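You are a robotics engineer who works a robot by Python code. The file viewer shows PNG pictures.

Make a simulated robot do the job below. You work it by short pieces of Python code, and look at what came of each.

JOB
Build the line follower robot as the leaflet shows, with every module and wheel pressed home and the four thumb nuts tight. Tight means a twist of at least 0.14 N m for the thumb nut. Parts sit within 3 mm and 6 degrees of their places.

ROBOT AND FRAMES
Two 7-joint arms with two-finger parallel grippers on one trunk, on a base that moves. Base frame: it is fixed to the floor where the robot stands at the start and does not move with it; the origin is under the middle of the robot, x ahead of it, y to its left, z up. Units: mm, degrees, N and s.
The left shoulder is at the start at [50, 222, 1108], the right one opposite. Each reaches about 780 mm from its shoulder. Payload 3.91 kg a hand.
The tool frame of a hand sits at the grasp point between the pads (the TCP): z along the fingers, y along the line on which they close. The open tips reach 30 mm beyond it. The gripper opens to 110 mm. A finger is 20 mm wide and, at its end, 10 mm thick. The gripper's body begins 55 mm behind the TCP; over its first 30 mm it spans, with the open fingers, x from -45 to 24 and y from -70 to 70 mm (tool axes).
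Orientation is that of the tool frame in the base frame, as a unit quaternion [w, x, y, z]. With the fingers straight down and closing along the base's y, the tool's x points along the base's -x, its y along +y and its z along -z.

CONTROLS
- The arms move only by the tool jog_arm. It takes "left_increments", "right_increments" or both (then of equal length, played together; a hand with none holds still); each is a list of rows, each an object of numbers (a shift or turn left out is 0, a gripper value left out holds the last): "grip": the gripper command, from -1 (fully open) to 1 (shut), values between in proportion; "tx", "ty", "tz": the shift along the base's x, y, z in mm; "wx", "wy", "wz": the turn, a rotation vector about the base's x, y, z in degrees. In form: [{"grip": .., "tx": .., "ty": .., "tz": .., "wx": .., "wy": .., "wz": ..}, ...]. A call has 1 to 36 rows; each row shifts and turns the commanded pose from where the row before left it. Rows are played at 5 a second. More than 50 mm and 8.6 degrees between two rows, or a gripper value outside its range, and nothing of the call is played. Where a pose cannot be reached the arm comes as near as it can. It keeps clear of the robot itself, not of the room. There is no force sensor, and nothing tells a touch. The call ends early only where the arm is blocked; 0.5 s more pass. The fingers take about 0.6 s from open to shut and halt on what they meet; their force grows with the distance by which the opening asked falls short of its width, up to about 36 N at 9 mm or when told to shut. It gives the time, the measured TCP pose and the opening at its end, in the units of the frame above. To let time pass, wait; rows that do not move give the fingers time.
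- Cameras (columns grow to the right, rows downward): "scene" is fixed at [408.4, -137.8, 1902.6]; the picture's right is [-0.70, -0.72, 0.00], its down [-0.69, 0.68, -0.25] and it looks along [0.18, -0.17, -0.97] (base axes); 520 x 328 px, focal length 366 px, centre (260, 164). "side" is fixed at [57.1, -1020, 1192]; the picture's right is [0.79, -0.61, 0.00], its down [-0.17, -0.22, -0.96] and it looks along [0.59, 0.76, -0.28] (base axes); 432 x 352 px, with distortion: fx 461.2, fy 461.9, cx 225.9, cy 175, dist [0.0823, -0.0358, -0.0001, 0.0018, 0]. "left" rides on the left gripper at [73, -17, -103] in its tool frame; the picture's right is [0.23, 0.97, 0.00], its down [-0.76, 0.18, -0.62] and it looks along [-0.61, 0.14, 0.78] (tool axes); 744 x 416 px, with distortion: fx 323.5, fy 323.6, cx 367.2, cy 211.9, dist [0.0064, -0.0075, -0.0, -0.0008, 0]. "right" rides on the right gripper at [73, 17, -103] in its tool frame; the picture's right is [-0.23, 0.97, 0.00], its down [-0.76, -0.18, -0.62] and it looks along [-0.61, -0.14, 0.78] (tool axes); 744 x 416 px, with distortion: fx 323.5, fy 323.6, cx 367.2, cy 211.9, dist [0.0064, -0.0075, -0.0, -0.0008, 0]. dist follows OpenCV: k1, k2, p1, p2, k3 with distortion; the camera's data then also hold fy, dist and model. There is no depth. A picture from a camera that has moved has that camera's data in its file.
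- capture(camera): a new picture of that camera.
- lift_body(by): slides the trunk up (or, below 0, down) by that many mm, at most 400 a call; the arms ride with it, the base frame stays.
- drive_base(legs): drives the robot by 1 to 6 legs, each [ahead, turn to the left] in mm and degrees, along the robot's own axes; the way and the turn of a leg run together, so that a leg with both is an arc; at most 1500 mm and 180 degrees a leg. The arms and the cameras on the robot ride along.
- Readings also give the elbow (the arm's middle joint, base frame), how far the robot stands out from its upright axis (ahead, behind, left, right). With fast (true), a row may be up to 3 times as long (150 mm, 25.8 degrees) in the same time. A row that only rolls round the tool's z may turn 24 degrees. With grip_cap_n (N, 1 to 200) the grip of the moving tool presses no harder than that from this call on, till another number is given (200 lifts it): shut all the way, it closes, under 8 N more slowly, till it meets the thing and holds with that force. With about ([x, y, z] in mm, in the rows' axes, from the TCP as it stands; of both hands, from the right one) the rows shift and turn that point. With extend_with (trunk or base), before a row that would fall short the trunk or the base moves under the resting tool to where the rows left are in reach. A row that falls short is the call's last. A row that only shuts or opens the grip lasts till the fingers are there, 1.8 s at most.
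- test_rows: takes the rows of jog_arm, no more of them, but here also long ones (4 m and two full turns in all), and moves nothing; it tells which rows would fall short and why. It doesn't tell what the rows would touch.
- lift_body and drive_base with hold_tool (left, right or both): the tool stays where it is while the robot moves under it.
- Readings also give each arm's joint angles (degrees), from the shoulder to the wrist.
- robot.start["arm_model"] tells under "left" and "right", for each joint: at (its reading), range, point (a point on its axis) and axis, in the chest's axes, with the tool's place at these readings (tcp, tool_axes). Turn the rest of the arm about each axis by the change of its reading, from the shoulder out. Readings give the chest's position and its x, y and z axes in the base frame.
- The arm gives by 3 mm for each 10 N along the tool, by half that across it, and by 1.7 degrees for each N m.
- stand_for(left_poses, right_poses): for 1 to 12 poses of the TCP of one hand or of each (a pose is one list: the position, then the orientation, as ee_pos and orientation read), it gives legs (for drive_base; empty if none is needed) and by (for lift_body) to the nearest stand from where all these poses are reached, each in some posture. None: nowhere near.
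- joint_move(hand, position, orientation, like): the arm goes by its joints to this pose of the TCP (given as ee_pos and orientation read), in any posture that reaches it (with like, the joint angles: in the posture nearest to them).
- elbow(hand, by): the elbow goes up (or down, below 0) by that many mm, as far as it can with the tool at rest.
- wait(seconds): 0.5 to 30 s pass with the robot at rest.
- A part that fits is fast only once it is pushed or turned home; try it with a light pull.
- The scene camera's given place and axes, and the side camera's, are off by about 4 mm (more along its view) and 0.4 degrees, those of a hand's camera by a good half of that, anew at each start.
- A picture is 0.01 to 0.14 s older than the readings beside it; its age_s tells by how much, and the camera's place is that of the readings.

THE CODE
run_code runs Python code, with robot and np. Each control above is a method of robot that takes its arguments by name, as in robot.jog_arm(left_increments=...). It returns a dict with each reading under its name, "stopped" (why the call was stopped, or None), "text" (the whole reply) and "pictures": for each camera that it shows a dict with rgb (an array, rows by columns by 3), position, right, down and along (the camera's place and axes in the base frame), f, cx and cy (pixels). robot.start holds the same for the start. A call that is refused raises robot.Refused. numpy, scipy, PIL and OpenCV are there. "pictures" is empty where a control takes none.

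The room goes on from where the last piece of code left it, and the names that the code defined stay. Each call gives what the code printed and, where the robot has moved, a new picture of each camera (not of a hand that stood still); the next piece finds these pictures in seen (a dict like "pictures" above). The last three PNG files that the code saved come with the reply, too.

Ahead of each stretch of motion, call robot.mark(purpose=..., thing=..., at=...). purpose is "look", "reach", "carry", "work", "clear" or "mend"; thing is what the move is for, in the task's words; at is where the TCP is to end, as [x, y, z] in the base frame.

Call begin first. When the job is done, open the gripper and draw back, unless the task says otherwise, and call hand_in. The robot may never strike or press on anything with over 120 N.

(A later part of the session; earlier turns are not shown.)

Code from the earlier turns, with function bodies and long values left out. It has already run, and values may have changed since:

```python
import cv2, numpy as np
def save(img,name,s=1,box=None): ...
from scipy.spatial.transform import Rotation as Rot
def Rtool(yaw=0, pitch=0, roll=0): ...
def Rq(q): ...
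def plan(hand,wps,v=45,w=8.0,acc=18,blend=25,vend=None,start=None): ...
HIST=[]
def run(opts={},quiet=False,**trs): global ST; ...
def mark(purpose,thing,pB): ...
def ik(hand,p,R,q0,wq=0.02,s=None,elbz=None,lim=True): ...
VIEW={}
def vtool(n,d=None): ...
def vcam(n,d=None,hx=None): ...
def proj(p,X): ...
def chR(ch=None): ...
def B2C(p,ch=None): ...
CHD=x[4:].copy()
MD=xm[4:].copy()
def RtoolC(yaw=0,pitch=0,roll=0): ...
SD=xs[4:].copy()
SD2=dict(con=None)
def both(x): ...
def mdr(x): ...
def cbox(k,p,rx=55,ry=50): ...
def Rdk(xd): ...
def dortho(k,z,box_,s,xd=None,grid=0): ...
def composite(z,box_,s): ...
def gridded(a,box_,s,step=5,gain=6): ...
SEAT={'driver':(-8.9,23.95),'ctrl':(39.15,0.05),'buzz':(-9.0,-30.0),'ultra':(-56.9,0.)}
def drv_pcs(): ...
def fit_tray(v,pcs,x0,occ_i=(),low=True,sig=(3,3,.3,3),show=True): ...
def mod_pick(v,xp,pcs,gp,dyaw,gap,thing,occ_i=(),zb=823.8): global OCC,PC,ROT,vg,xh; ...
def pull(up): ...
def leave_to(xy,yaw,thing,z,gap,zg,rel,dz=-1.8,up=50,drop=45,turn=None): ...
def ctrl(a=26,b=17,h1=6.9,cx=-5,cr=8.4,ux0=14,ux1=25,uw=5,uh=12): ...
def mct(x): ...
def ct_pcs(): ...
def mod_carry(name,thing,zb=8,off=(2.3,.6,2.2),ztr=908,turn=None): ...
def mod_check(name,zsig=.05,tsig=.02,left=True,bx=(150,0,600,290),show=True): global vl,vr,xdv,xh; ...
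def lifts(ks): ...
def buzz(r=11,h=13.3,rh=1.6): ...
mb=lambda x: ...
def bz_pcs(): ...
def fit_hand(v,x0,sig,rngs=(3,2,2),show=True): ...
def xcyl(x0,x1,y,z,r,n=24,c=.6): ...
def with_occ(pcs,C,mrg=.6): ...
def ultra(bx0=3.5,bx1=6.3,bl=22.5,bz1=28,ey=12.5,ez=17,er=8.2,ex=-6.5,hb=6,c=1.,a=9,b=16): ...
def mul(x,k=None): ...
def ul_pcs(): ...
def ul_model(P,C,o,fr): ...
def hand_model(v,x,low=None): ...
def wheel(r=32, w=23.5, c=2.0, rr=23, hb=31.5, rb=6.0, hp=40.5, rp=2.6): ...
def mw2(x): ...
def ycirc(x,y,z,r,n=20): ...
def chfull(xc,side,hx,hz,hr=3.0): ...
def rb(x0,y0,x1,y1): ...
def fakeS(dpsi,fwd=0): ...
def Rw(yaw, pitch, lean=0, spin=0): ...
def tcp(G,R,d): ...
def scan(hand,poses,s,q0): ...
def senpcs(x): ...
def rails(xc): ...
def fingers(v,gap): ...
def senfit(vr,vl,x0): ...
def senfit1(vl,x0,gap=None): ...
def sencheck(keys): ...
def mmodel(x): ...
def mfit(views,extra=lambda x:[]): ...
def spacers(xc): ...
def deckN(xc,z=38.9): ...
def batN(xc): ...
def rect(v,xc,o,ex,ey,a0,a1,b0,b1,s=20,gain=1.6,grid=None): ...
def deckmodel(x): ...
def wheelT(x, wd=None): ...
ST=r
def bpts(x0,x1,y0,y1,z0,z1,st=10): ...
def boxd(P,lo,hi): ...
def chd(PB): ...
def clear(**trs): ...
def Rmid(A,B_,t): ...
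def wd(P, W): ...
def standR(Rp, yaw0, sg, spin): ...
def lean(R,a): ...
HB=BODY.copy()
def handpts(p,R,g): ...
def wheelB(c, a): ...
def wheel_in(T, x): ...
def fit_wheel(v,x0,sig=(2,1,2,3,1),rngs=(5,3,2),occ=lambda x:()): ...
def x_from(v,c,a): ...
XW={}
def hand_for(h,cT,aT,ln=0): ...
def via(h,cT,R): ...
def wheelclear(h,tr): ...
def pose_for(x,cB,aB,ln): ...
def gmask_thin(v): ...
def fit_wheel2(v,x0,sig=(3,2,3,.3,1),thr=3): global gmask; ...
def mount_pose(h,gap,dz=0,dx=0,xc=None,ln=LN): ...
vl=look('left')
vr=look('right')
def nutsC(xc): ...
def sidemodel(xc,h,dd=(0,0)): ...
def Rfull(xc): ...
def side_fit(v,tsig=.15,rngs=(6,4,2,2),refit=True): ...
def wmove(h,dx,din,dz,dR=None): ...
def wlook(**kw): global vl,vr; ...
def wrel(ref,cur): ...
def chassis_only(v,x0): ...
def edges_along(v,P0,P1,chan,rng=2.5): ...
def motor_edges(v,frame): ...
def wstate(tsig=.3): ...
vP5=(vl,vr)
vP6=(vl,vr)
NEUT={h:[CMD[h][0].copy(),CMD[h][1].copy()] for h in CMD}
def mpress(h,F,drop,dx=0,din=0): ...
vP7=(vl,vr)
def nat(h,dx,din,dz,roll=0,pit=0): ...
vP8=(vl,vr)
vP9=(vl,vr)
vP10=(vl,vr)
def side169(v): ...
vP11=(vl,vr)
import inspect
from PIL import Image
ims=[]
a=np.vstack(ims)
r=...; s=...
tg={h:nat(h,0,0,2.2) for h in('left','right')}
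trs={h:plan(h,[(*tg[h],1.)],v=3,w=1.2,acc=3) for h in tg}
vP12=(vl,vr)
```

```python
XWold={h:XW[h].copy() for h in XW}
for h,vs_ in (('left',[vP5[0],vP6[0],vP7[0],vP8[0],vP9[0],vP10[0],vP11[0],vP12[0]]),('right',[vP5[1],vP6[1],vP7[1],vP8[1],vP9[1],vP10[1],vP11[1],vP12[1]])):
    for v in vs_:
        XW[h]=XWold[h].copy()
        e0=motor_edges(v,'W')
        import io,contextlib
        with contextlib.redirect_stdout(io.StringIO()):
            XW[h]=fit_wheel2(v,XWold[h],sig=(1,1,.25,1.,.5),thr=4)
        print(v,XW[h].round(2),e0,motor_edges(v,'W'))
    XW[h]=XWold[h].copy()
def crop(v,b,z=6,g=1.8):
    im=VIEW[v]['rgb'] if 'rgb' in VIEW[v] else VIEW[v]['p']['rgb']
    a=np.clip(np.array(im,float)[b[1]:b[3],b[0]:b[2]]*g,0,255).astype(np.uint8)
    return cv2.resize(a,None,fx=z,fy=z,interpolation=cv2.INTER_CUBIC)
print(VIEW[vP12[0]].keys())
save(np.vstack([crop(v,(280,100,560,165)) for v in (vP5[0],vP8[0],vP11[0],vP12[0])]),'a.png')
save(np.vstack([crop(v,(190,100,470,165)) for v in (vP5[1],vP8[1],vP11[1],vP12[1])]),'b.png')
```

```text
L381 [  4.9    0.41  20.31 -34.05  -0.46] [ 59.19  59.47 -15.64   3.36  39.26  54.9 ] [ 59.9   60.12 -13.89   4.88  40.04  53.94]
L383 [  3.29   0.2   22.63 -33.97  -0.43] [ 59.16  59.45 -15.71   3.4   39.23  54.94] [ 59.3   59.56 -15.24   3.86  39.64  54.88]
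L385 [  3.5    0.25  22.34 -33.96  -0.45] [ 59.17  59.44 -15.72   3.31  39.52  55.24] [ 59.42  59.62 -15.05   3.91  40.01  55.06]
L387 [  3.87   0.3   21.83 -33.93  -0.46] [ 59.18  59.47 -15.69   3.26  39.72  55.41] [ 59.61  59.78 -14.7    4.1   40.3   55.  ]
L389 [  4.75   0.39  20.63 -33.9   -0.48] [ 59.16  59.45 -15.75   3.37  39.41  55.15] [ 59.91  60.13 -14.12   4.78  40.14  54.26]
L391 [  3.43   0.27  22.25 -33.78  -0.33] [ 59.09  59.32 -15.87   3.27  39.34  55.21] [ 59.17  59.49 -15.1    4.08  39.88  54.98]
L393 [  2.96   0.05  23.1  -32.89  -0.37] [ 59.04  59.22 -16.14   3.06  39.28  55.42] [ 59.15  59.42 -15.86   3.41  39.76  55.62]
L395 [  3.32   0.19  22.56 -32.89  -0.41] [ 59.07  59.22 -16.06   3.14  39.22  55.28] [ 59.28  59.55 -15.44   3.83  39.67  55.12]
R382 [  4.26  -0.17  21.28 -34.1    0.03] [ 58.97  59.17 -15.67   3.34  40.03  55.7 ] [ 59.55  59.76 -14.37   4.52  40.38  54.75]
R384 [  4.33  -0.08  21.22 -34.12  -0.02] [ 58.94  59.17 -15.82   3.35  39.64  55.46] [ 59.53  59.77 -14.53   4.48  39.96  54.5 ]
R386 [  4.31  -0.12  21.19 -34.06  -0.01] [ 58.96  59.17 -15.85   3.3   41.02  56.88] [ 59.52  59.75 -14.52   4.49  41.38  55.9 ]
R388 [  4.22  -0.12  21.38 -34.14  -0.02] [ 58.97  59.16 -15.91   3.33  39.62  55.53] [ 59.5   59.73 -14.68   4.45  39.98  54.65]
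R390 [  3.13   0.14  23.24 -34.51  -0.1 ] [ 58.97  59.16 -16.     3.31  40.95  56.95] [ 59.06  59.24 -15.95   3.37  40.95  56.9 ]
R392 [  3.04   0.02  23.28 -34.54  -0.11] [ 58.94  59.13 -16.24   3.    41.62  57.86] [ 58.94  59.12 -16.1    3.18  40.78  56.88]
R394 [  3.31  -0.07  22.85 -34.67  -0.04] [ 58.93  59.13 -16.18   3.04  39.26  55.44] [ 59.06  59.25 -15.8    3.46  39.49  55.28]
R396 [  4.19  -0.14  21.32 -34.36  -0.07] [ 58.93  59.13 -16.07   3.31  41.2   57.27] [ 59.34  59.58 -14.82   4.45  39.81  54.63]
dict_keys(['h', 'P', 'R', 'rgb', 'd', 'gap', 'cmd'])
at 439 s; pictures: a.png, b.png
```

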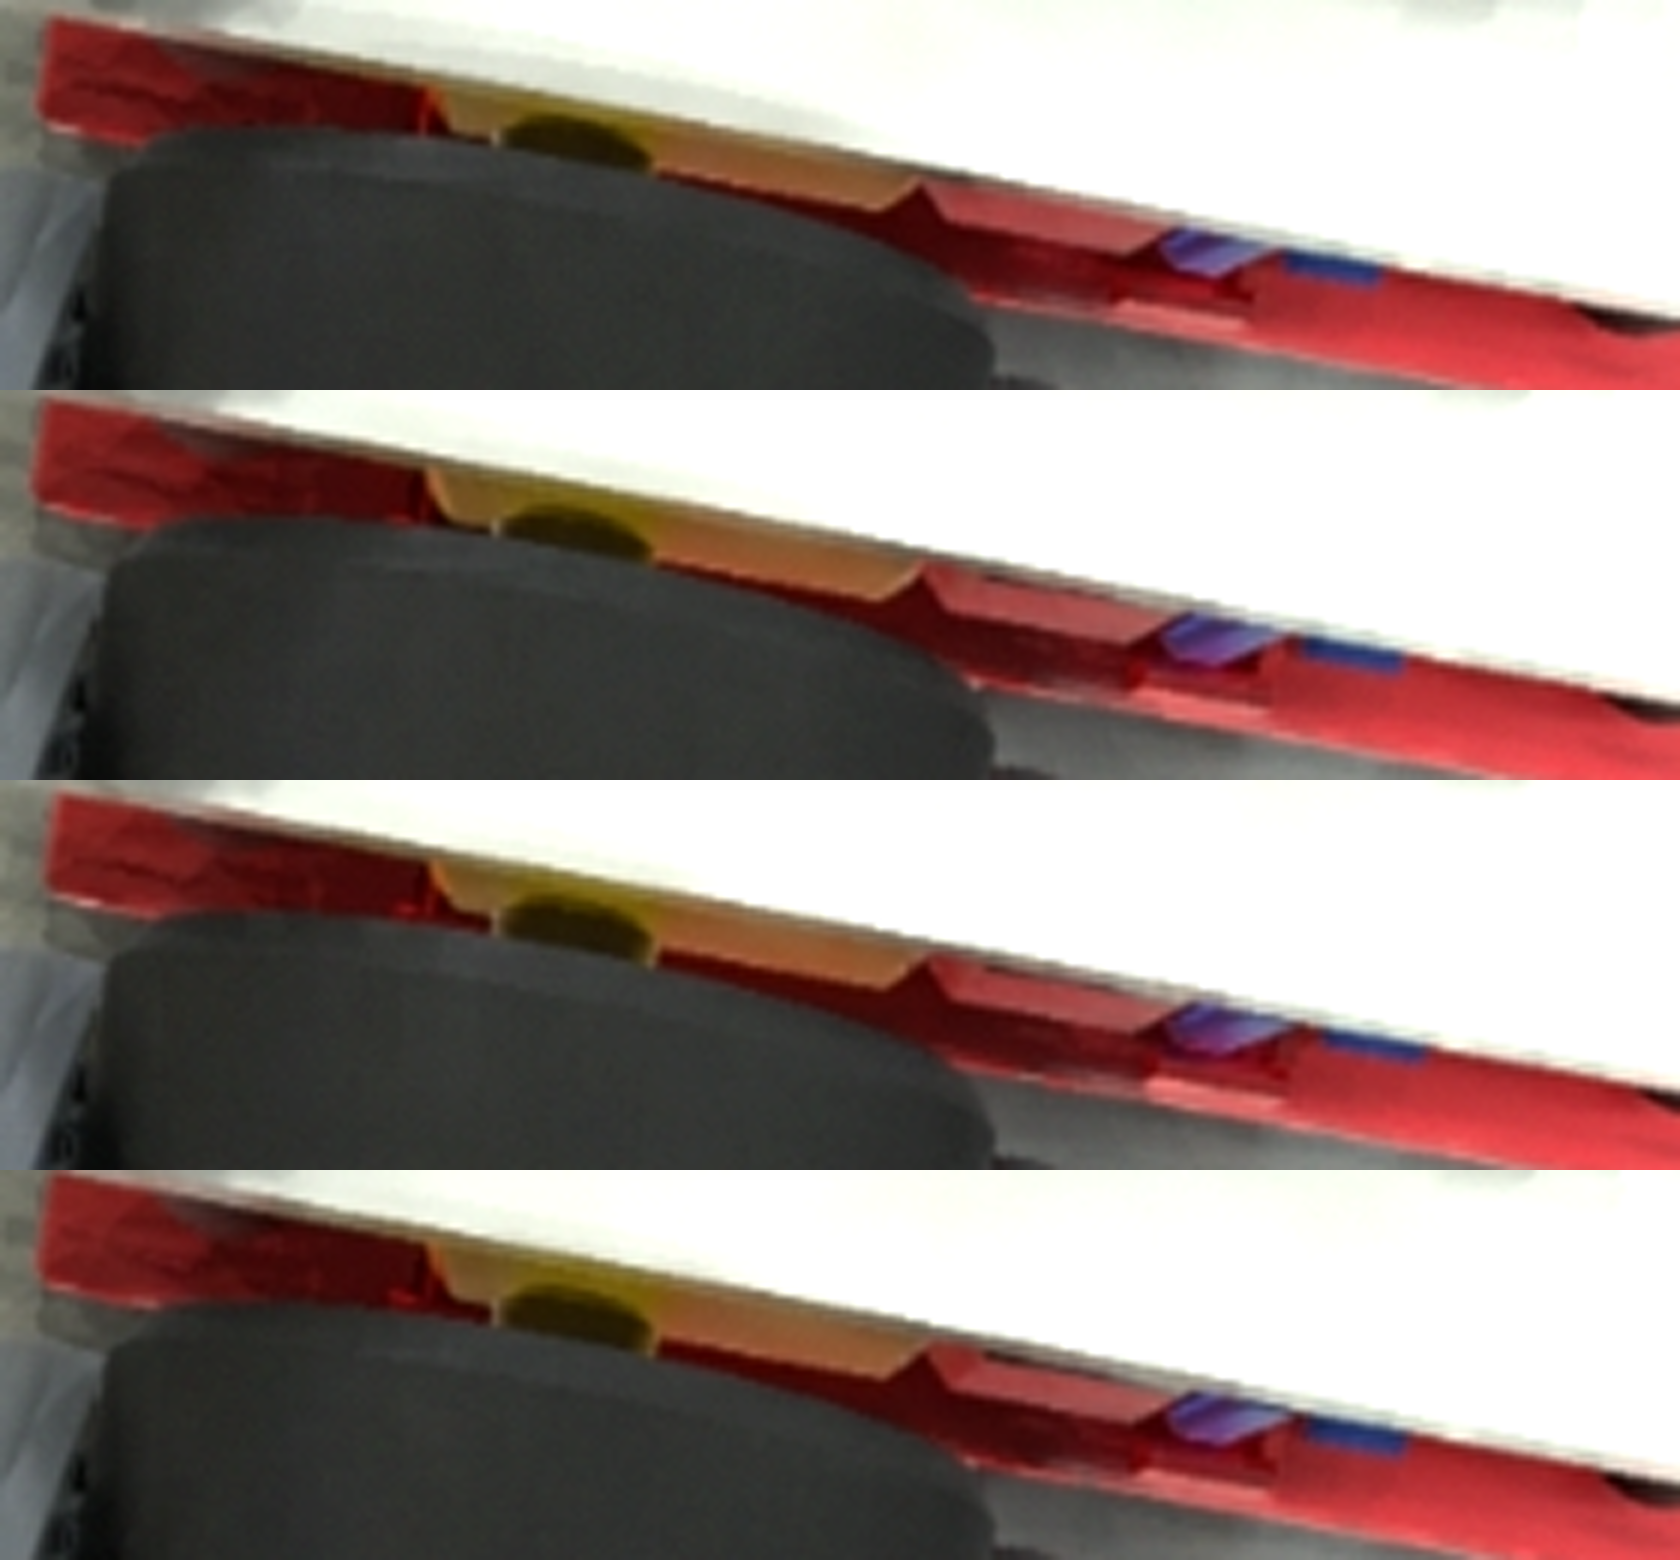

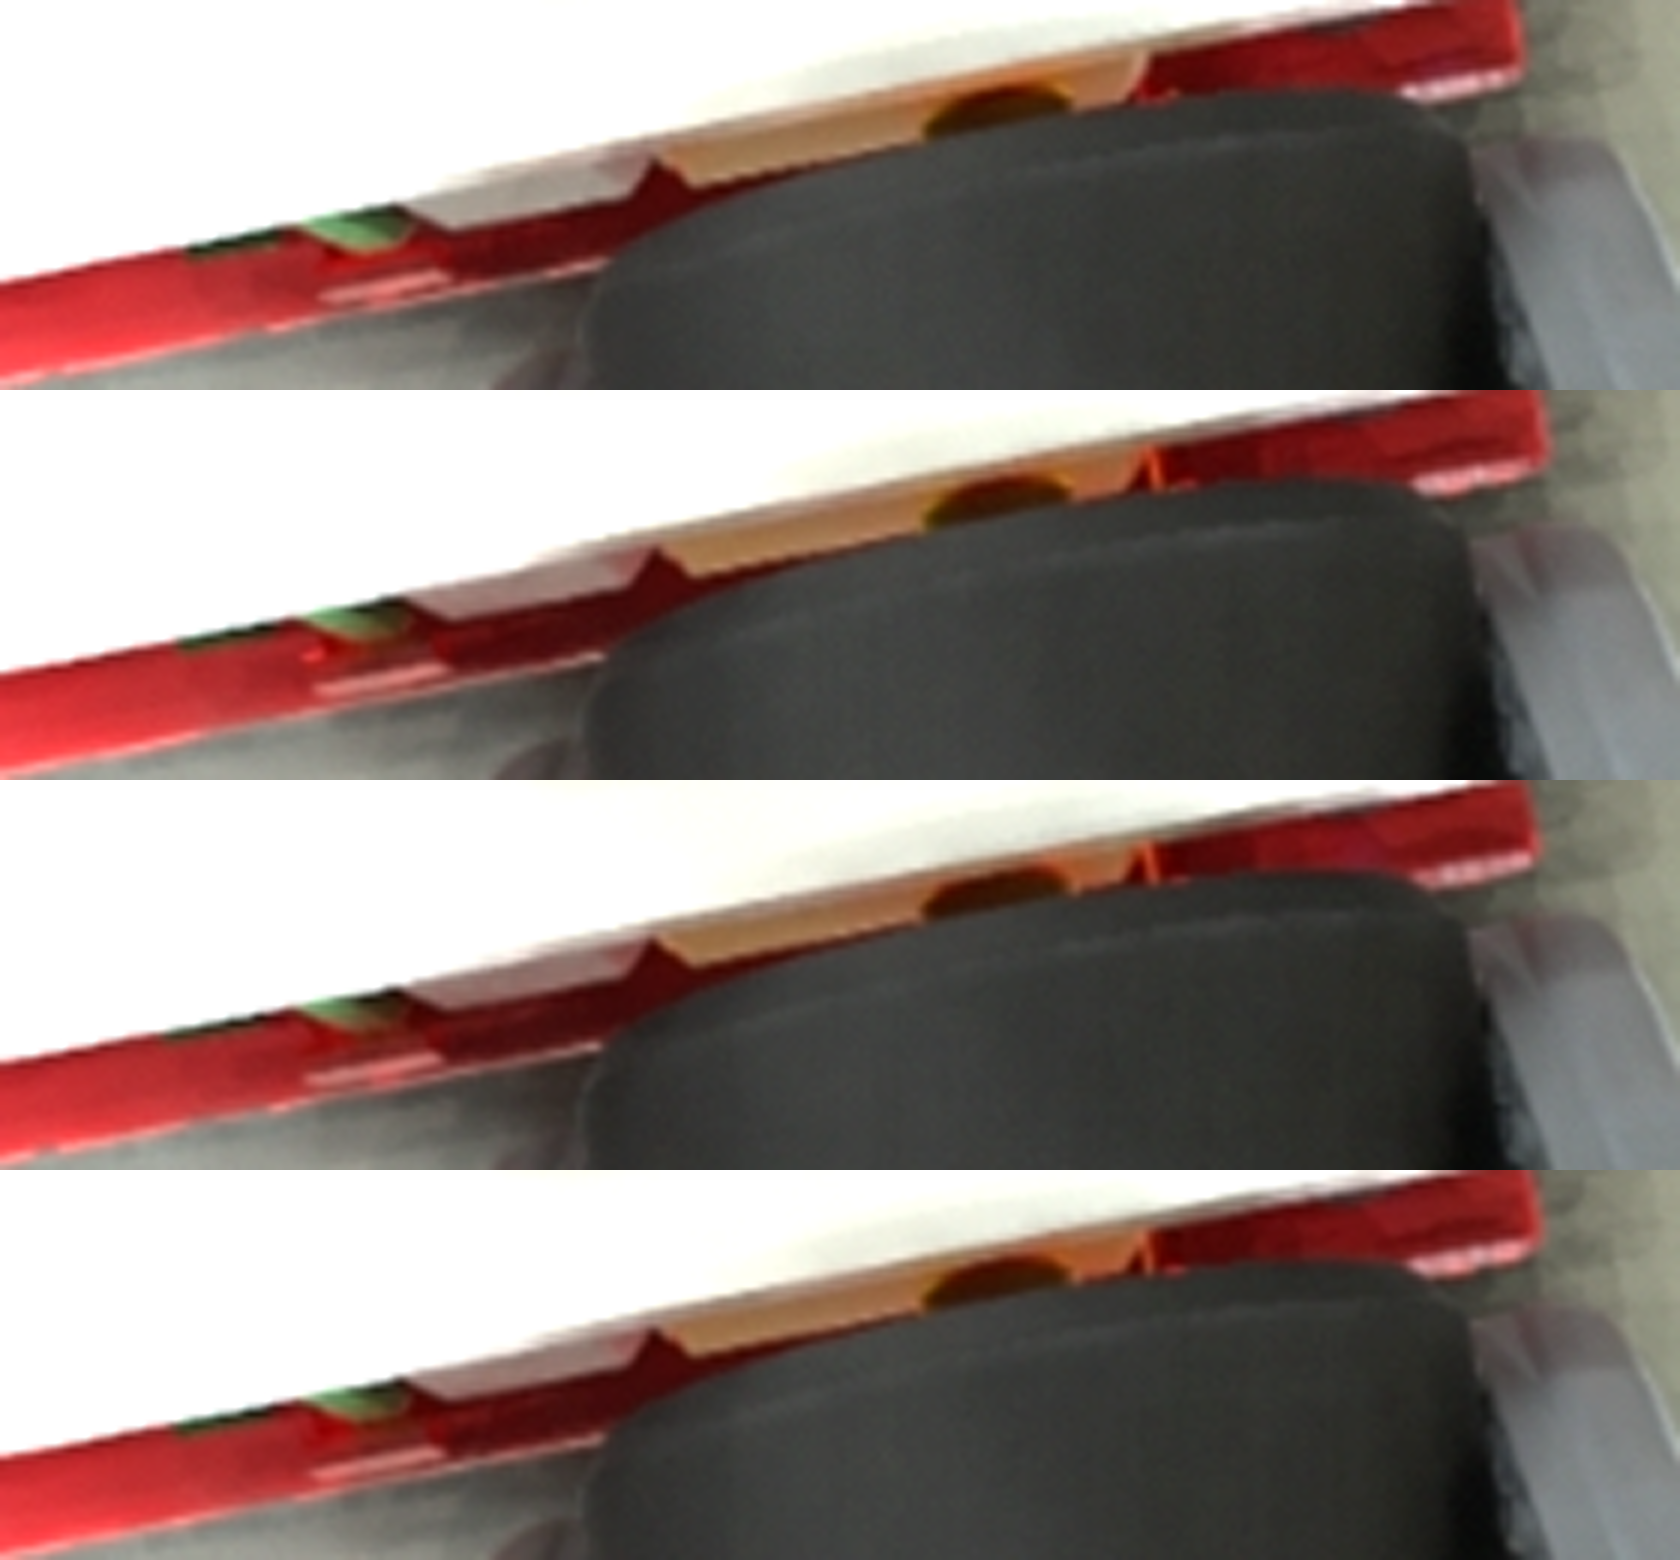

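```python
for i in range(0,40):
    cm,r=HIST[i];s='%d t=%.0f '%(i,r['time_s'])
    for h in('left','right'):
        p=np.array(r[h+'_ee_pos']);R=Rq(r[h+'_orientation'])
        dC=B2C(cm[h][0])
        e=(p-cm[h][0])@chR();er=Rot.from_matrix(R@cm[h][1].T).as_rotvec(degrees=True)@chR()
        s+='| %s cmd %s err %s %s g%.1f '%(h[0],dC.round(1),e.round(1),er.round(1),r[h+'_finger_gap'])
    print(s)
print([ (n,globals()[n].round(2)) for n in ['xs','xs0','xs1','xs2','xs3','xs4','xs5','xs6','xs7'] if hasattr(globals()[n],'round')])
print(MD)
```

```text
0 t=9 | l cmd [-190.5   36.8  309.7] err [0.  0.2 0.1] [0. 0. 0.] g110.3 | r cmd [207.4 -42.8 228.9] err [ 0.8  1.4 -0.5] [-0.   0.3  0.1] g0.0 
1 t=11 | l cmd [-190.5   36.8  309.7] err [-0.   0.1  0.1] [0. 0. 0.] g110.3 | r cmd [141.5 -46.6 107.9] err [-0.2 -0.9 -1.8] [-0.1  0.2  0. ] g0.0 
2 t=17 | l cmd [-40.5 173.3  75. ] err [-0.4  0.6 -0.7] [-0.1 -0.1  0. ] g0.0 | r cmd [-49.9 -16.7 104.4] err [-0.2 -0.3 -0.2] [-0.3 -0.1 -0.1] g110.0 
3 t=20 | l cmd [-40.5 173.3  75. ] err [-0.5  0.7 -0.7] [-0.1 -0.1  0. ] g0.0 | r cmd [ -72.1 -339.1   59.4] err [-0.7 -0.1 -2.8] [-0.   0.3  0.2] g40.4 
4 t=22 | l cmd [-40.5 173.3  75. ] err [-0.4  0.7 -0.7] [-0.1 -0.1  0. ] g0.0 | r cmd [ -72.2 -339.9   17.9] err [ 0.6  0.7 -0.8] [ 0.1  0.2 -0. ] g18.7 
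5 t=26 | l cmd [-40.5 173.3  75. ] err [-0.4  0.7 -0.7] [-0.1 -0.1  0. ] g0.0 | r cmd [12.4 52.2 43.2] err [ 0.5  1.5 -1.1] [-0.2 -0.3  0. ] g18.7 
6 t=28 | l cmd [-40.5 173.3  75. ] err [-0.6  0.8 -0.6] [-0.1 -0.1  0. ] g0.0 | r cmd [13.2 51.5 33.2] err [-0.7  0.9  0.2] [ 0.3 -0.1  0.1] g18.7 
7 t=31 | l cmd [-141.2   -1.6   53.7] err [-0.3  2.5 -0.1] [0.  0.  0.2] g63.8 | r cmd [13.2 51.5 36.4] err [0.6 0.1 0.4] [ 0.2 -0.   0.1] g18.7 
8 t=33 | l cmd [-104.7   -1.6   12.8] err [-0.7  0.4 -0.4] [-0.2  0.1 -0.1] g43.4 | r cmd [13.2 51.5 36.4] err [0.7 0.1 0.2] [ 0.2 -0.   0.1] g18.7 
9 t=34 | l cmd [-104.7   -1.6   12.8] err [-0.7  0.5 -0.4] [-0.   0.1 -0.1] g43.4 | r cmd [13.2 51.5 27.4] err [0.6 0.7 7.8] [-0.2 -0.1  0.2] g18.7 
10 t=35 | l cmd [-104.7   -1.6   12.8] err [-0.7  0.6 -0.4] [-0.3  0.1 -0.1] g43.4 | r cmd [13.2 51.5 23.9] err [ 0.6  0.8 11.2] [-0.3 -0.2  0.2] g18.7 
11 t=36 | l cmd [-104.7   -1.6   12.8] err [-0.6  0.2  0.1] [-0.   0.1 -0.1] g43.4 | r cmd [13.2 51.5 36.9] err [ 0.8 -0.4 -1.9] [-0.1 -0.4  0.1] g18.7 
12 t=41 | l cmd [-104.7   -1.6   12.8] err [-0.6  0.3 -0.4] [-0.1 -0.  -0.2] g43.4 | r cmd [ -26.4 -555.4   59.4] err [ 0.9 -0.3 -1.3] [ 0.  0. -0.] g40.6 
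13 t=42 | l cmd [-104.7   -1.6   12.8] err [-0.7  0.4 -0.4] [-0.1 -0.  -0.2] g43.4 | r cmd [ -26.7 -555.4   17.9] err [ 0.5  0.1 -0.2] [-0.1  0.1  0.1] g18.6 
14 t=46 | l cmd [-104.7   -1.6   12.8] err [-0.5  0.6 -0.4] [-0.1 -0.  -0.2] g43.4 | r cmd [ 15.8 -48.1  43.1] err [ 1.5 -0.7 -1.2] [ 0.1  0.  -0.3] g18.6 
15 t=48 | l cmd [-104.7   -1.6   12.8] err [-0.6  0.4 -0.4] [ 0.4  0.  -0.2] g43.4 | r cmd [ 15.8 -48.6  27.4] err [ 0.6 -0.7  5.2] [ 0.2 -0.1  0.1] g18.6 
16 t=49 | l cmd [-104.7   -1.6   12.8] err [-1.3  1.  -0.9] [-0.1 -0.2 -0.2] g43.4 | r cmd [ 15.8 -48.6  37.6] err [ 1.2 -0.2 -2.8] [-0.3 -0.4  0.1] g18.6 
17 t=53 | l cmd [-104.7   -1.6   12.8] err [-0.6  0.3 -1.1] [-0.1  0.1 -0. ] g43.3 | r cmd [  89.9 -209.    56.4] err [ 2.   0.4 -1.4] [ 0.   0.  -0.1] g51.8 
18 t=54 | l cmd [-104.7   -1.6   12.8] err [-0.6  0.3 -1.1] [-0.1  0.1 -0. ] g43.3 | r cmd [  89.8 -208.6   19. ] err [ 0.7 -1.  -0.3] [ 0.   0.  -0.1] g36.2 
19 t=58 | l cmd [-104.7   -1.6   12.8] err [-0.6  0.3 -1.1] [-0.1  0.1 -0. ] g43.3 | r cmd [ 1.2  1.3 45.3] err [ 0.5  0.7 -0.9] [-0.   0.2  0.2] g36.2 
20 t=59 | l cmd [-104.7   -1.6   12.8] err [-0.4  0.3 -1.1] [ 0.1  0.  -0.1] g43.3 | r cmd [ 0.3  1.  27.9] err [ 0.1 -0.6  7.7] [0.  0.  0.3] g36.2 
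21 t=60 | l cmd [-104.7   -1.6   12.8] err [-0.2  0.  -1.1] [-0.1 -0.2 -0.1] g43.3 | r cmd [ 0.3  1.  38.2] err [ 0.2 -1.6 -0.1] [0.1 0.2 0.3] g36.2 
22 t=62 | l cmd [-104.7   -1.6   12.8] err [-0.3  0.3 -1.1] [ 0.1  0.1 -0.2] g43.3 | r cmd [ 0.8  1.3 36. ] err [ 2.2 -0.7  5.1] [-0.1 -0.4 -0.3] g36.2 
23 t=64 | l cmd [-104.7   -1.6   12.8] err [-0.4  0.3 -1.1] [-0.   0.1 -0.1] g43.3 | r cmd [-0.4  0.9 36.2] err [ 1.1 -0.  -0.8] [0.  0.  0.2] g36.2 
24 t=66 | l cmd [-104.7   -1.6   12.8] err [-0.5  0.2 -1.1] [-0.1  0.1 -0. ] g43.3 | r cmd [-0.4  0.9 37.4] err [ 0.8 -0.5  0.7] [0.  0.  0.2] g36.2 
25 t=72 | l cmd [-104.7   -1.6   12.8] err [-0.6  0.3 -1.1] [-0.   0.1 -0.1] g43.3 | r cmd [ 104.5 -527.5   59.4] err [ 0.8 -0.2  0.3] [-0.1 -0.   0.2] g55.0 
26 t=74 | l cmd [-104.7   -1.6   12.8] err [-0.6  0.3 -1.1] [-0.   0.1 -0.1] g43.3 | r cmd [ 103.4 -527.2   21.1] err [ 1.   0.6 -0.7] [-0.1 -0.   0.1] g44.1 
27 t=78 | l cmd [-104.7   -1.6   12.8] err [-0.6  0.3 -1.1] [-0.   0.1 -0.1] g43.3 | r cmd [-0.7  1.2 60.4] err [ 2.  -0.3 -0.5] [ 0.1 -0.1  0.2] g44.1 
28 t=80 | l cmd [-104.7   -1.6   12.8] err [-0.7  0.3 -1.1] [0.1 0.1 0.1] g43.3 | r cmd [-2.5  1.  30.2] err [2.  0.1 6.6] [-0.1 -0.1  0.1] g44.1 
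29 t=81 | l cmd [-104.7   -1.6   12.8] err [-1.   0.1 -1.1] [ 0.1  0.1 -0.1] g43.3 | r cmd [-2.5  1.  39.6] err [ 1.7 -0.  -2.8] [-0.1 -0.   0.1] g44.1 
30 t=87 | l cmd [-76.8  95.3  51.6] err [0.1 0.8 1.4] [0.1 0.2 0.2] g24.3 | r cmd [  30.8 -284.5   59.4] err [-0.3 -0.1 -0.5] [ 0.1 -0.1  0.2] g26.1 
31 t=88 | l cmd [-65.4  67.   39.7] err [ 0.4 -0.8 -2.3] [0.  0.1 0.2] g3.9 | r cmd [  30.4 -284.1   23. ] err [ 0.6  0.3 -0.3] [ 0.  -0.1  0.1] g10.8 
32 t=93 | l cmd [-65.4  67.   39.7] err [ 0.4 -1.  -2.3] [-0.   0.   0.2] g3.9 | r cmd [-105.8   -2.3   44. ] err [ 1.4  0.9 -0.4] [0.2 0.1 0.4] g10.8 
33 t=94 | l cmd [-65.4  67.   39.7] err [ 0.  -1.  -2.2] [ 0.1 -0.1  0.3] g3.9 | r cmd [-107.8   -3.8   28.3] err [1.  0.7 4.9] [ 0.2 -0.5 -0.1] g10.8 
34 t=95 | l cmd [-65.4  67.   39.7] err [-0.  -1.1 -0.5] [ 0.3 -0.2  0.1] g3.9 | r cmd [-107.8   -3.8   25.8] err [0.9 0.7 7.2] [ 0.2 -0.6 -0.1] g10.8 
35 t=96 | l cmd [-65.4  67.   39.7] err [ 0.5 -1.  -0.8] [-0.1  0.2  0.2] g3.9 | r cmd [-107.8   -3.8   36. ] err [ 1.1  0.9 -2.5] [-0.  -0.2 -0.1] g10.9 
36 t=99 | l cmd [-65.4  67.   39.7] err [ 0.3 -0.9 -0.8] [-0.   0.1  0.3] g3.9 | r cmd [-116.7 -334.9   64.4] err [-0.1  0.4 -0.1] [0.2 0.  0.2] g29.9 
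37 t=101 | l cmd [-65.4  67.   39.7] err [ 0.3 -0.9 -0.8] [0.  0.1 0.2] g3.9 | r cmd [-116.7 -335.2   38.1] err [ 1.4  0.8 -0.7] [0.1 0.1 0.2] g13.0 
38 t=103 | l cmd [-65.4  67.   39.7] err [ 0.5 -1.  -0.8] [0.1 0.  0.3] g3.9 | r cmd [-56.6 -50.2 103.4] err [1.3 0.5 1.8] [-0.1  0.2 -0.1] g13.0 
39 t=105 | l cmd [-65.4  67.   39.7] err [ 0.5 -1.  -0.8] [0.1 0.  0.3] g3.9 | r cmd [-58.2 -51.4  95.1] err [ 2.  -0.  -0.8] [-0.1  0.2  0. ] g13.0 
[('xs', array([ 727.78, -151.19,  830.89,   86.59,   55.28,    9.14,    1.22,   15.13,    5.43,   10.11,    0.31])), ('xs0', array([ 704.94,  133.1 ,  839.43,   -1.75,    0.06,    0.6 , -105.75,   -0.08,    1.94,    1.16,   -0.22,   -2.77])), ('xs1', array([ 703.94,  133.9 ,  839.6 ,   -1.62,    0.04,    0.65, -105.73,   -0.14,    4.75,    1.12,   -0.23,   -2.35])), ('xs2', array([ 704.07,  133.79,  839.31,   -1.67,   -0.  ,    0.68, -105.46,   -0.76,    8.36,    0.08,   -0.05,   -0.82])), ('xs3', array([ 704.2 ,  133.67,  839.57,   -1.65,    0.01,    0.67, -106.16,   -0.26,    1.84,   -0.1 ,   -0.1 ,   -1.19])), ('xs4', array([ 704.43,  133.75,  839.71,   -1.6 ,    0.05,    0.64, -105.72,    0.38,    0.83,   -0.04,    0.01,   -2.22])), ('xs5', array([ 704.27,  133.88,  839.52,   -1.58,    0.06,    0.65, -105.81,    0.41,    0.87,   -0.07,   -0.06,   -2.3 ])), ('xs6', array([ 704.24,  133.5 ,  839.78,   -1.61,    0.07,    1.05, -105.78,    0.37,    0.87,   -0.08,   -0.07,   -2.34])), ('xs7', array([ 705.37,  134.24,  839.05,   -1.57,   -0.07,    0.53, -105.7 ,    0.06,    0.6 ,   -0.32,    0.04,   -2.22]))]
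[31.95  9.5  21.22  6.    1.89  9.74 18.64]
at 439 s; pictures: none, as the robot has not moved
```

```python
for i in range(108,153):
    cm,r=HIST[i];s='%d t=%.0f '%(i,r['time_s'])
    for h in('left','right'):
        p=np.array(r[h+'_ee_pos']);R=Rq(r[h+'_orientation'])
        dC=B2C(cm[h][0])
        e=(p-cm[h][0])@chR();er=Rot.from_matrix(R@cm[h][1].T).as_rotvec(degrees=True)@chR()
        s+='| %s cmd %s err %s %s g%.1f '%(h[0],dC.round(1),e.round(1),er.round(1),r[h+'_finger_gap'])
    print(s)
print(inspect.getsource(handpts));print(HB);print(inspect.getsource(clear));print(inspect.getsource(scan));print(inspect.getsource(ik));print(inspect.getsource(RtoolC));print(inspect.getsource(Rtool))
print(robot.start['arm_model']['left'])
```

```text
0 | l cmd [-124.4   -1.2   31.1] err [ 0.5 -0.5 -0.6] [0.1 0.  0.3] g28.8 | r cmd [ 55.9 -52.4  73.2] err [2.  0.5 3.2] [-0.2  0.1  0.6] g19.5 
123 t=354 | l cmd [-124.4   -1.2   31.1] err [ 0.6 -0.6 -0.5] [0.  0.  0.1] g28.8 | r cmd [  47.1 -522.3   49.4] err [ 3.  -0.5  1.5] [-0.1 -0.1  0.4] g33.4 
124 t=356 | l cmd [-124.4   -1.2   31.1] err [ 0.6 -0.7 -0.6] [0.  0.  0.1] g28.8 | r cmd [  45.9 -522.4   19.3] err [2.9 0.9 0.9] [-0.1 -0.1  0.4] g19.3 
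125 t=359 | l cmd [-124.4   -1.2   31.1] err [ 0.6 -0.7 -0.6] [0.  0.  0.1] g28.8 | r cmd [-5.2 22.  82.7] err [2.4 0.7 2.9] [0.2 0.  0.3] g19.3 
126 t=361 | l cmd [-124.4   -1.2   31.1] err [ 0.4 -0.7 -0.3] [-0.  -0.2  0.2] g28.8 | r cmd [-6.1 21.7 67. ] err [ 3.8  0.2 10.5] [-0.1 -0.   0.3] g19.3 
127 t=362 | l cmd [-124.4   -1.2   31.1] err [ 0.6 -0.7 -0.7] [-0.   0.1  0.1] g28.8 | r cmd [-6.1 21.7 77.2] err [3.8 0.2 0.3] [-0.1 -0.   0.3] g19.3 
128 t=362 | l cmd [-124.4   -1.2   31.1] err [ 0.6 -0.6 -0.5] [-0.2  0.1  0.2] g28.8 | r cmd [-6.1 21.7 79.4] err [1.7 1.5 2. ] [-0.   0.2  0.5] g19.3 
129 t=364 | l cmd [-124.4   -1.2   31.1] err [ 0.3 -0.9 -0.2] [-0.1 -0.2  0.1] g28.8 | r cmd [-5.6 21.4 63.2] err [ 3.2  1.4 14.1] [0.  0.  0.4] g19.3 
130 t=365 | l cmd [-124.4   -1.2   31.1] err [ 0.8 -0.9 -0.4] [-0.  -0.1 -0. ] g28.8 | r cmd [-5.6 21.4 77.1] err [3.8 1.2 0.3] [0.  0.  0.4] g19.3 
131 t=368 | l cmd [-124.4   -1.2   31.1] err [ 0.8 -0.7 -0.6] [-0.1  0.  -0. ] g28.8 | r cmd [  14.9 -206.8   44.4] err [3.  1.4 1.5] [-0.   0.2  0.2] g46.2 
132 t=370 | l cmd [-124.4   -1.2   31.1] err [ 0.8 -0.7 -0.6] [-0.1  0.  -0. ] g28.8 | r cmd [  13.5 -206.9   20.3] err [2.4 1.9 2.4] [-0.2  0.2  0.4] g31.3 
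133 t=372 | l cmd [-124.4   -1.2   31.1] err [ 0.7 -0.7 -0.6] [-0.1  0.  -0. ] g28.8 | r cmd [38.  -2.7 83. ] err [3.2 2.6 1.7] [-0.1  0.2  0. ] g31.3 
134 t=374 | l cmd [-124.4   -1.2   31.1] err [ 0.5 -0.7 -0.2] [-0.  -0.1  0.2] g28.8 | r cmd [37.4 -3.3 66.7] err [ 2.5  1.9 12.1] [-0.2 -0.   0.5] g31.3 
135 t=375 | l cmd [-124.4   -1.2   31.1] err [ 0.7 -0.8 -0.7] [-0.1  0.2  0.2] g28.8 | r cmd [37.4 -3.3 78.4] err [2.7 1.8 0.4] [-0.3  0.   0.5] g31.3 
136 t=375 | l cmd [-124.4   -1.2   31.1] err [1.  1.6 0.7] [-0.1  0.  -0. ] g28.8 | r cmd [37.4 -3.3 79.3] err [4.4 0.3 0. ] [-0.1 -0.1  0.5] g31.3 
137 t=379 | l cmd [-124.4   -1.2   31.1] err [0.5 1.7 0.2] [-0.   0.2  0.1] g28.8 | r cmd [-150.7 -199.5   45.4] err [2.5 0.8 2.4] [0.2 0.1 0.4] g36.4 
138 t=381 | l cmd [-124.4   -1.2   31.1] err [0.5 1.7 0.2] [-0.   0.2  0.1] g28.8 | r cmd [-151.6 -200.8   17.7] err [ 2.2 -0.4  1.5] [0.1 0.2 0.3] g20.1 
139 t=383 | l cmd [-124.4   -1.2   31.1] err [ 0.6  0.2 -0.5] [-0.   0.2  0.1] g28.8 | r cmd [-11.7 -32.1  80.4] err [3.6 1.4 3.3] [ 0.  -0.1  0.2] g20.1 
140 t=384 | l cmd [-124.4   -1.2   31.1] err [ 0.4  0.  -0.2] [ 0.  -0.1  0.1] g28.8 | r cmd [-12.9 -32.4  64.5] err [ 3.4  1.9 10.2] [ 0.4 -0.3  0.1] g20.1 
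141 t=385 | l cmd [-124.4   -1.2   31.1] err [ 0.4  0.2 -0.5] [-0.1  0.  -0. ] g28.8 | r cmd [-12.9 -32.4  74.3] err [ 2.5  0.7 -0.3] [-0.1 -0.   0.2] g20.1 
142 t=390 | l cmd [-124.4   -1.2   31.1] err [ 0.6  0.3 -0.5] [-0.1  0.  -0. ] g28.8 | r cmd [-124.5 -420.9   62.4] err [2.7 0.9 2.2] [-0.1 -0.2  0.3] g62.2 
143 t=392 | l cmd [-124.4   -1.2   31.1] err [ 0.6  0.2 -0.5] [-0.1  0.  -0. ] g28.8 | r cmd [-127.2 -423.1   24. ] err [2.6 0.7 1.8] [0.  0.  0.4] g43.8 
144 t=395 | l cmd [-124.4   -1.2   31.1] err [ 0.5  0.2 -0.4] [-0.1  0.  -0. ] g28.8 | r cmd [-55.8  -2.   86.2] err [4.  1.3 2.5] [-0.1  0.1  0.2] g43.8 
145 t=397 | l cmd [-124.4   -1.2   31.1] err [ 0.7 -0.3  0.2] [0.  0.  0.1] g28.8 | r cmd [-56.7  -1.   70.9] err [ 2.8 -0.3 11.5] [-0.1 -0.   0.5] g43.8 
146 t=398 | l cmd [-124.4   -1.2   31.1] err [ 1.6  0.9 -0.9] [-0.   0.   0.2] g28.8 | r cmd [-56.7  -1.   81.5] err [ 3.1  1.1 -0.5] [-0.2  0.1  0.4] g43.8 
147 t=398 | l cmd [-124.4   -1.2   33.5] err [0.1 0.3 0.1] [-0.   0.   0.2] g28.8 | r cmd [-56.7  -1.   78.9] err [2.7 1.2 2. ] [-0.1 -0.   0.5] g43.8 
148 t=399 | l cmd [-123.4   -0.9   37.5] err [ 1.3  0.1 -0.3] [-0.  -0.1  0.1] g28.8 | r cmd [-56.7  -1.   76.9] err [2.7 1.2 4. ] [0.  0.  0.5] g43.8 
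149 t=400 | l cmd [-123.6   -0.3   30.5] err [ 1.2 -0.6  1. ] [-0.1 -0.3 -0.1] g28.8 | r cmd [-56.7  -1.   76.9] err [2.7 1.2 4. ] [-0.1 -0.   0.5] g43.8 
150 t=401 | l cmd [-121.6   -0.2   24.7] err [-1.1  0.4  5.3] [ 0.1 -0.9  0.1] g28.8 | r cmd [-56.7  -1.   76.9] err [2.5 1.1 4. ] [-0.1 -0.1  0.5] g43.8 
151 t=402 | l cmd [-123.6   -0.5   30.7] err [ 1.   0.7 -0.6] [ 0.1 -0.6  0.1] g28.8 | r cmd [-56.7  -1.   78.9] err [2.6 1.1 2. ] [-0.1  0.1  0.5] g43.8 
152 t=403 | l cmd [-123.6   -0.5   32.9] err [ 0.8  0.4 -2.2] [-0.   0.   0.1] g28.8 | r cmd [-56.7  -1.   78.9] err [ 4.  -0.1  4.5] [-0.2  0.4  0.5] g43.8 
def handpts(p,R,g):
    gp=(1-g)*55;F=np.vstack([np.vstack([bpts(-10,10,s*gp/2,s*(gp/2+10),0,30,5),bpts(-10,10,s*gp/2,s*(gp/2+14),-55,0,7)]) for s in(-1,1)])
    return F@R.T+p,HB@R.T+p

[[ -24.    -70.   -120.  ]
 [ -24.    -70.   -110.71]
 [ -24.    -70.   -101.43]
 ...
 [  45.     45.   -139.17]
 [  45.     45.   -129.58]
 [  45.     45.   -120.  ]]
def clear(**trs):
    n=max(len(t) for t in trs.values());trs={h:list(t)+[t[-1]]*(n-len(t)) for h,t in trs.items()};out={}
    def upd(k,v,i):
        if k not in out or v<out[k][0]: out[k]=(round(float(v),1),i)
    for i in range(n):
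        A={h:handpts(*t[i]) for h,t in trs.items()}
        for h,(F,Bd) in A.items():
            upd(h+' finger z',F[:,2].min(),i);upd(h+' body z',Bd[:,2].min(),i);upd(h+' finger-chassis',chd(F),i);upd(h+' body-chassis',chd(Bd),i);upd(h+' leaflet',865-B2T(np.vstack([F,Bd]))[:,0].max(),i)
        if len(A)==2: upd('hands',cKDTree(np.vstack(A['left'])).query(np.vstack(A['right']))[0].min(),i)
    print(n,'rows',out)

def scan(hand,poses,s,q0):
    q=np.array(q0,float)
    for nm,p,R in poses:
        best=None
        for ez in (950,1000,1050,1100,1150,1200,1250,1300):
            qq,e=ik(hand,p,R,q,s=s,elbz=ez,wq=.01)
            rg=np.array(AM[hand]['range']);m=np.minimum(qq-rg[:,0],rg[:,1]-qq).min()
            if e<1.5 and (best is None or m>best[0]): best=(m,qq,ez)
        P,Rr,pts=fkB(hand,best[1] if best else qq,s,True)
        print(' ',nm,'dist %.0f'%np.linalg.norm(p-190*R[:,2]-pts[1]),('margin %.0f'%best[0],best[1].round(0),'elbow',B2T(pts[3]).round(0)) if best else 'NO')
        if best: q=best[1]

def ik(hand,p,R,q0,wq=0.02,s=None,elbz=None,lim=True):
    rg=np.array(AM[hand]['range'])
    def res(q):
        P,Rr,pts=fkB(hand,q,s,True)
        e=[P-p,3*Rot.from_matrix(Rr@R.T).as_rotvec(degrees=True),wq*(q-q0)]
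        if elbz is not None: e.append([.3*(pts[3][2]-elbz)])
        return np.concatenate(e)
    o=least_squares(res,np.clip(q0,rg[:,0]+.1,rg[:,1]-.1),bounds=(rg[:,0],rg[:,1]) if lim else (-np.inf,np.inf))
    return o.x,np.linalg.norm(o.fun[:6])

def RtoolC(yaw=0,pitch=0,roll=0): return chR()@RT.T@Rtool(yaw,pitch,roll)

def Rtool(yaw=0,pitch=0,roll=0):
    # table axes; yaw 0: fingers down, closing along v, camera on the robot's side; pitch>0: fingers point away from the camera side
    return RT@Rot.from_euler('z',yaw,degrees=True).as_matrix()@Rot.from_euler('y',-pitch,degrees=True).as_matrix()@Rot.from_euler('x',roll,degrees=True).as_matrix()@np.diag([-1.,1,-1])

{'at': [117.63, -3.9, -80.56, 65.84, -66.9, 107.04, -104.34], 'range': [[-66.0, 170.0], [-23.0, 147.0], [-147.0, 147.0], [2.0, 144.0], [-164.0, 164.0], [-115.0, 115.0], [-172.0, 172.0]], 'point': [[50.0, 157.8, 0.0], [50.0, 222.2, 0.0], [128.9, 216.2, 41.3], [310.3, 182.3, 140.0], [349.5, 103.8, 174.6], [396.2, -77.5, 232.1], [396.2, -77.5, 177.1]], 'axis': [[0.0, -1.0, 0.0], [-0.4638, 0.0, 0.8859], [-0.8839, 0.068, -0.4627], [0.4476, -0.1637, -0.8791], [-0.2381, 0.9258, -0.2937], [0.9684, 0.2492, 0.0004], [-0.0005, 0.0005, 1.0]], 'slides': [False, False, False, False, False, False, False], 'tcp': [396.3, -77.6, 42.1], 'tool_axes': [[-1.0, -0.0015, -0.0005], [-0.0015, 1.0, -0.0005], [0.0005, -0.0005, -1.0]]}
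at 439 s; pictures: none, as the robot has not moved
```

```python
print(SD,SD2,CHD,SEAT)
print([ (k,B2C(VIEW[k]['P']).round(0).tolist(),round(VIEW[k]['gap'] or 0)) for k in VIEW if VIEW[k]['h'] in('left','right')][-60:])
```

```text
[55.28  9.14  1.1  15.13  5.43 10.11  0.  ] {'con': None} [ 72.6   63.02   3.54  22.02 121.   -32.69  50.08] {'driver': (-8.9, 23.95), 'ctrl': (39.15, 0.05), 'buzz': (-9.0, -30.0), 'ultra': (-56.9, 0.0)}
[('L336', [-123.0, 0.0, 30.0], 29), ('L337', [-125.0, 0.0, 33.0], 29), ('R338', [-54.0, 0.0, 81.0], 44), ('L339', [-123.0, -0.0, 37.0], 29), ('R340', [-54.0, 0.0, 81.0], 44), ('L341', [-124.0, 0.0, 31.0], 29), ('R342', [-54.0, 0.0, 81.0], 44), ('L343', [-123.0, 1.0, 30.0], 29), ('R344', [-54.0, -0.0, 81.0], 44), ('L345', [-123.0, 1.0, 30.0], 29), ('R346', [-54.0, 0.0, 81.0], 44), ('L347', [-124.0, 1.0, 30.0], 29), ('R348', [-53.0, -0.0, 83.0], 44), ('L349', [-154.0, -0.0, 87.0], 82), ('R350', [-53.0, -1.0, 137.0], 82), ('L352', [-140.0, -226.0, 86.0], 82), ('R353', [-53.0, -277.0, 138.0], 82), ('L354', [-71.0, -146.0, 47.0], 82), ('R355', [-99.0, -570.0, 45.0], 82), ('L356', [-67.0, -177.0, 15.0], 64), ('R357', [-98.0, -542.0, 14.0], 63), ('L358', [-177.0, 84.0, 25.0], 64), ('R359', [-99.0, -461.0, 32.0], 63), ('L360', [-165.0, 118.0, 29.0], 77), ('R361', [-84.0, -492.0, 33.0], 78), ('L362', [-165.0, 118.0, 29.0], 77), ('L363', [-168.0, 118.0, 29.0], 63), ('R364', [-83.0, -490.0, 34.0], 63), ('L365', [26.0, 116.0, 30.0], 63), ('R366', [28.0, -116.0, 31.0], 63), ('L367', [26.0, 107.0, 29.0], 63), ('R368', [25.0, -106.0, 29.0], 63), ('L369', [26.0, 102.0, 29.0], 63), ('R370', [26.0, -102.0, 29.0], 63), ('L371', [25.0, 98.0, 29.0], 63), ('R372', [26.0, -97.0, 29.0], 63), ('L373', [26.0, 95.0, 28.0], 63), ('R374', [26.0, -94.0, 29.0], 63), ('L375',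 [26.0, 96.0, 29.0], 63), ('R376', [27.0, -94.0, 29.0], 63), ('L377', [26.0, 96.0, 28.0], 63), ('R378', [27.0, -95.0, 30.0], 63), ('L379', [25.0, 95.0, 31.0], 63), ('R380', [27.0, -96.0, 31.0], 63), ('L381', [26.0, 95.0, 33.0], 63), ('R382', [27.0, -96.0, 34.0], 63), ('L383', [26.0, 95.0, 29.0], 63), ('R384', [25.0, -96.0, 30.0], 63), ('L385', [26.0, 95.0, 29.0], 63), ('R386', [26.0, -96.0, 29.0], 63), ('L387', [26.0, 95.0, 30.0], 63), ('R388', [25.0, -95.0, 30.0], 63), ('L389', [26.0, 94.0, 30.0], 63), ('R390', [25.0, -94.0, 28.0], 63), ('L391', [26.0, 94.0, 29.0], 63), ('R392', [25.0, -94.0, 30.0], 63), ('L393', [25.0, 95.0, 29.0], 63), ('R394', [25.0, -95.0, 30.0], 63), ('L395', [26.0, 95.0, 30.0], 63), ('R396', [26.0, -95.0, 31.0], 63)]
at 439 s; pictures: none, as the robot has not moved
```

```python
def up2(v,g=1.3,z=2): return cv2.resize(np.clip(VIEW[v]['rgb']*g,0,255).astype(np.uint8),None,fx=z,fy=z,interpolation=cv2.INTER_CUBIC)
save(np.vstack([up2('L349'),up2('R350')]),'a.png')
save(np.vstack([up2('L354'),up2('L365')]),'b.png')
# finger side face, unprojected on the tool plane x=+10
def fingerprof(v,s=10):
    c=vcam(v);P,R=vtool(v);ys=np.arange(-75,75,1/s);zs=np.arange(40,-60,-1/s);Y,Z=np.meshgrid(ys,zs)
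    Q=np.c_[np.full(Y.size,10.),Y.ravel(),Z.ravel()]@R.T+P;uv=proj(c,Q).astype(np.float32).reshape(*Y.shape,2)
    im=cv2.remap(np.clip(VIEW[v]['rgb']*1.5,0,255).astype(np.uint8),uv[...,0],uv[...,1],cv2.INTER_CUBIC)
    for y in range(-70,71,10): cv2.line(im,(int((y+75)*s),0),(int((y+75)*s),im.shape[0]),(255,255,0),1);cv2.putText(im,str(y),(int((y+75)*s)+2,14),0,.5,(255,0,0),1)
    for z in range(-50,41,10): cv2.line(im,(0,int((40-z)*s)),(im.shape[1],int((40-z)*s)),(255,255,0),1);cv2.putText(im,str(z),(2,int((40-z)*s)-2),0,.5,(255,0,0),1)
    return im
print(VIEW['L352']['gap'],VIEW['R353']['gap'])
save(np.vstack([fingerprof('L352'),fingerprof('R353')]),'c.png')
```

```text
81.8 81.6
at 439 s; pictures: a.png, b.png, c.png
```

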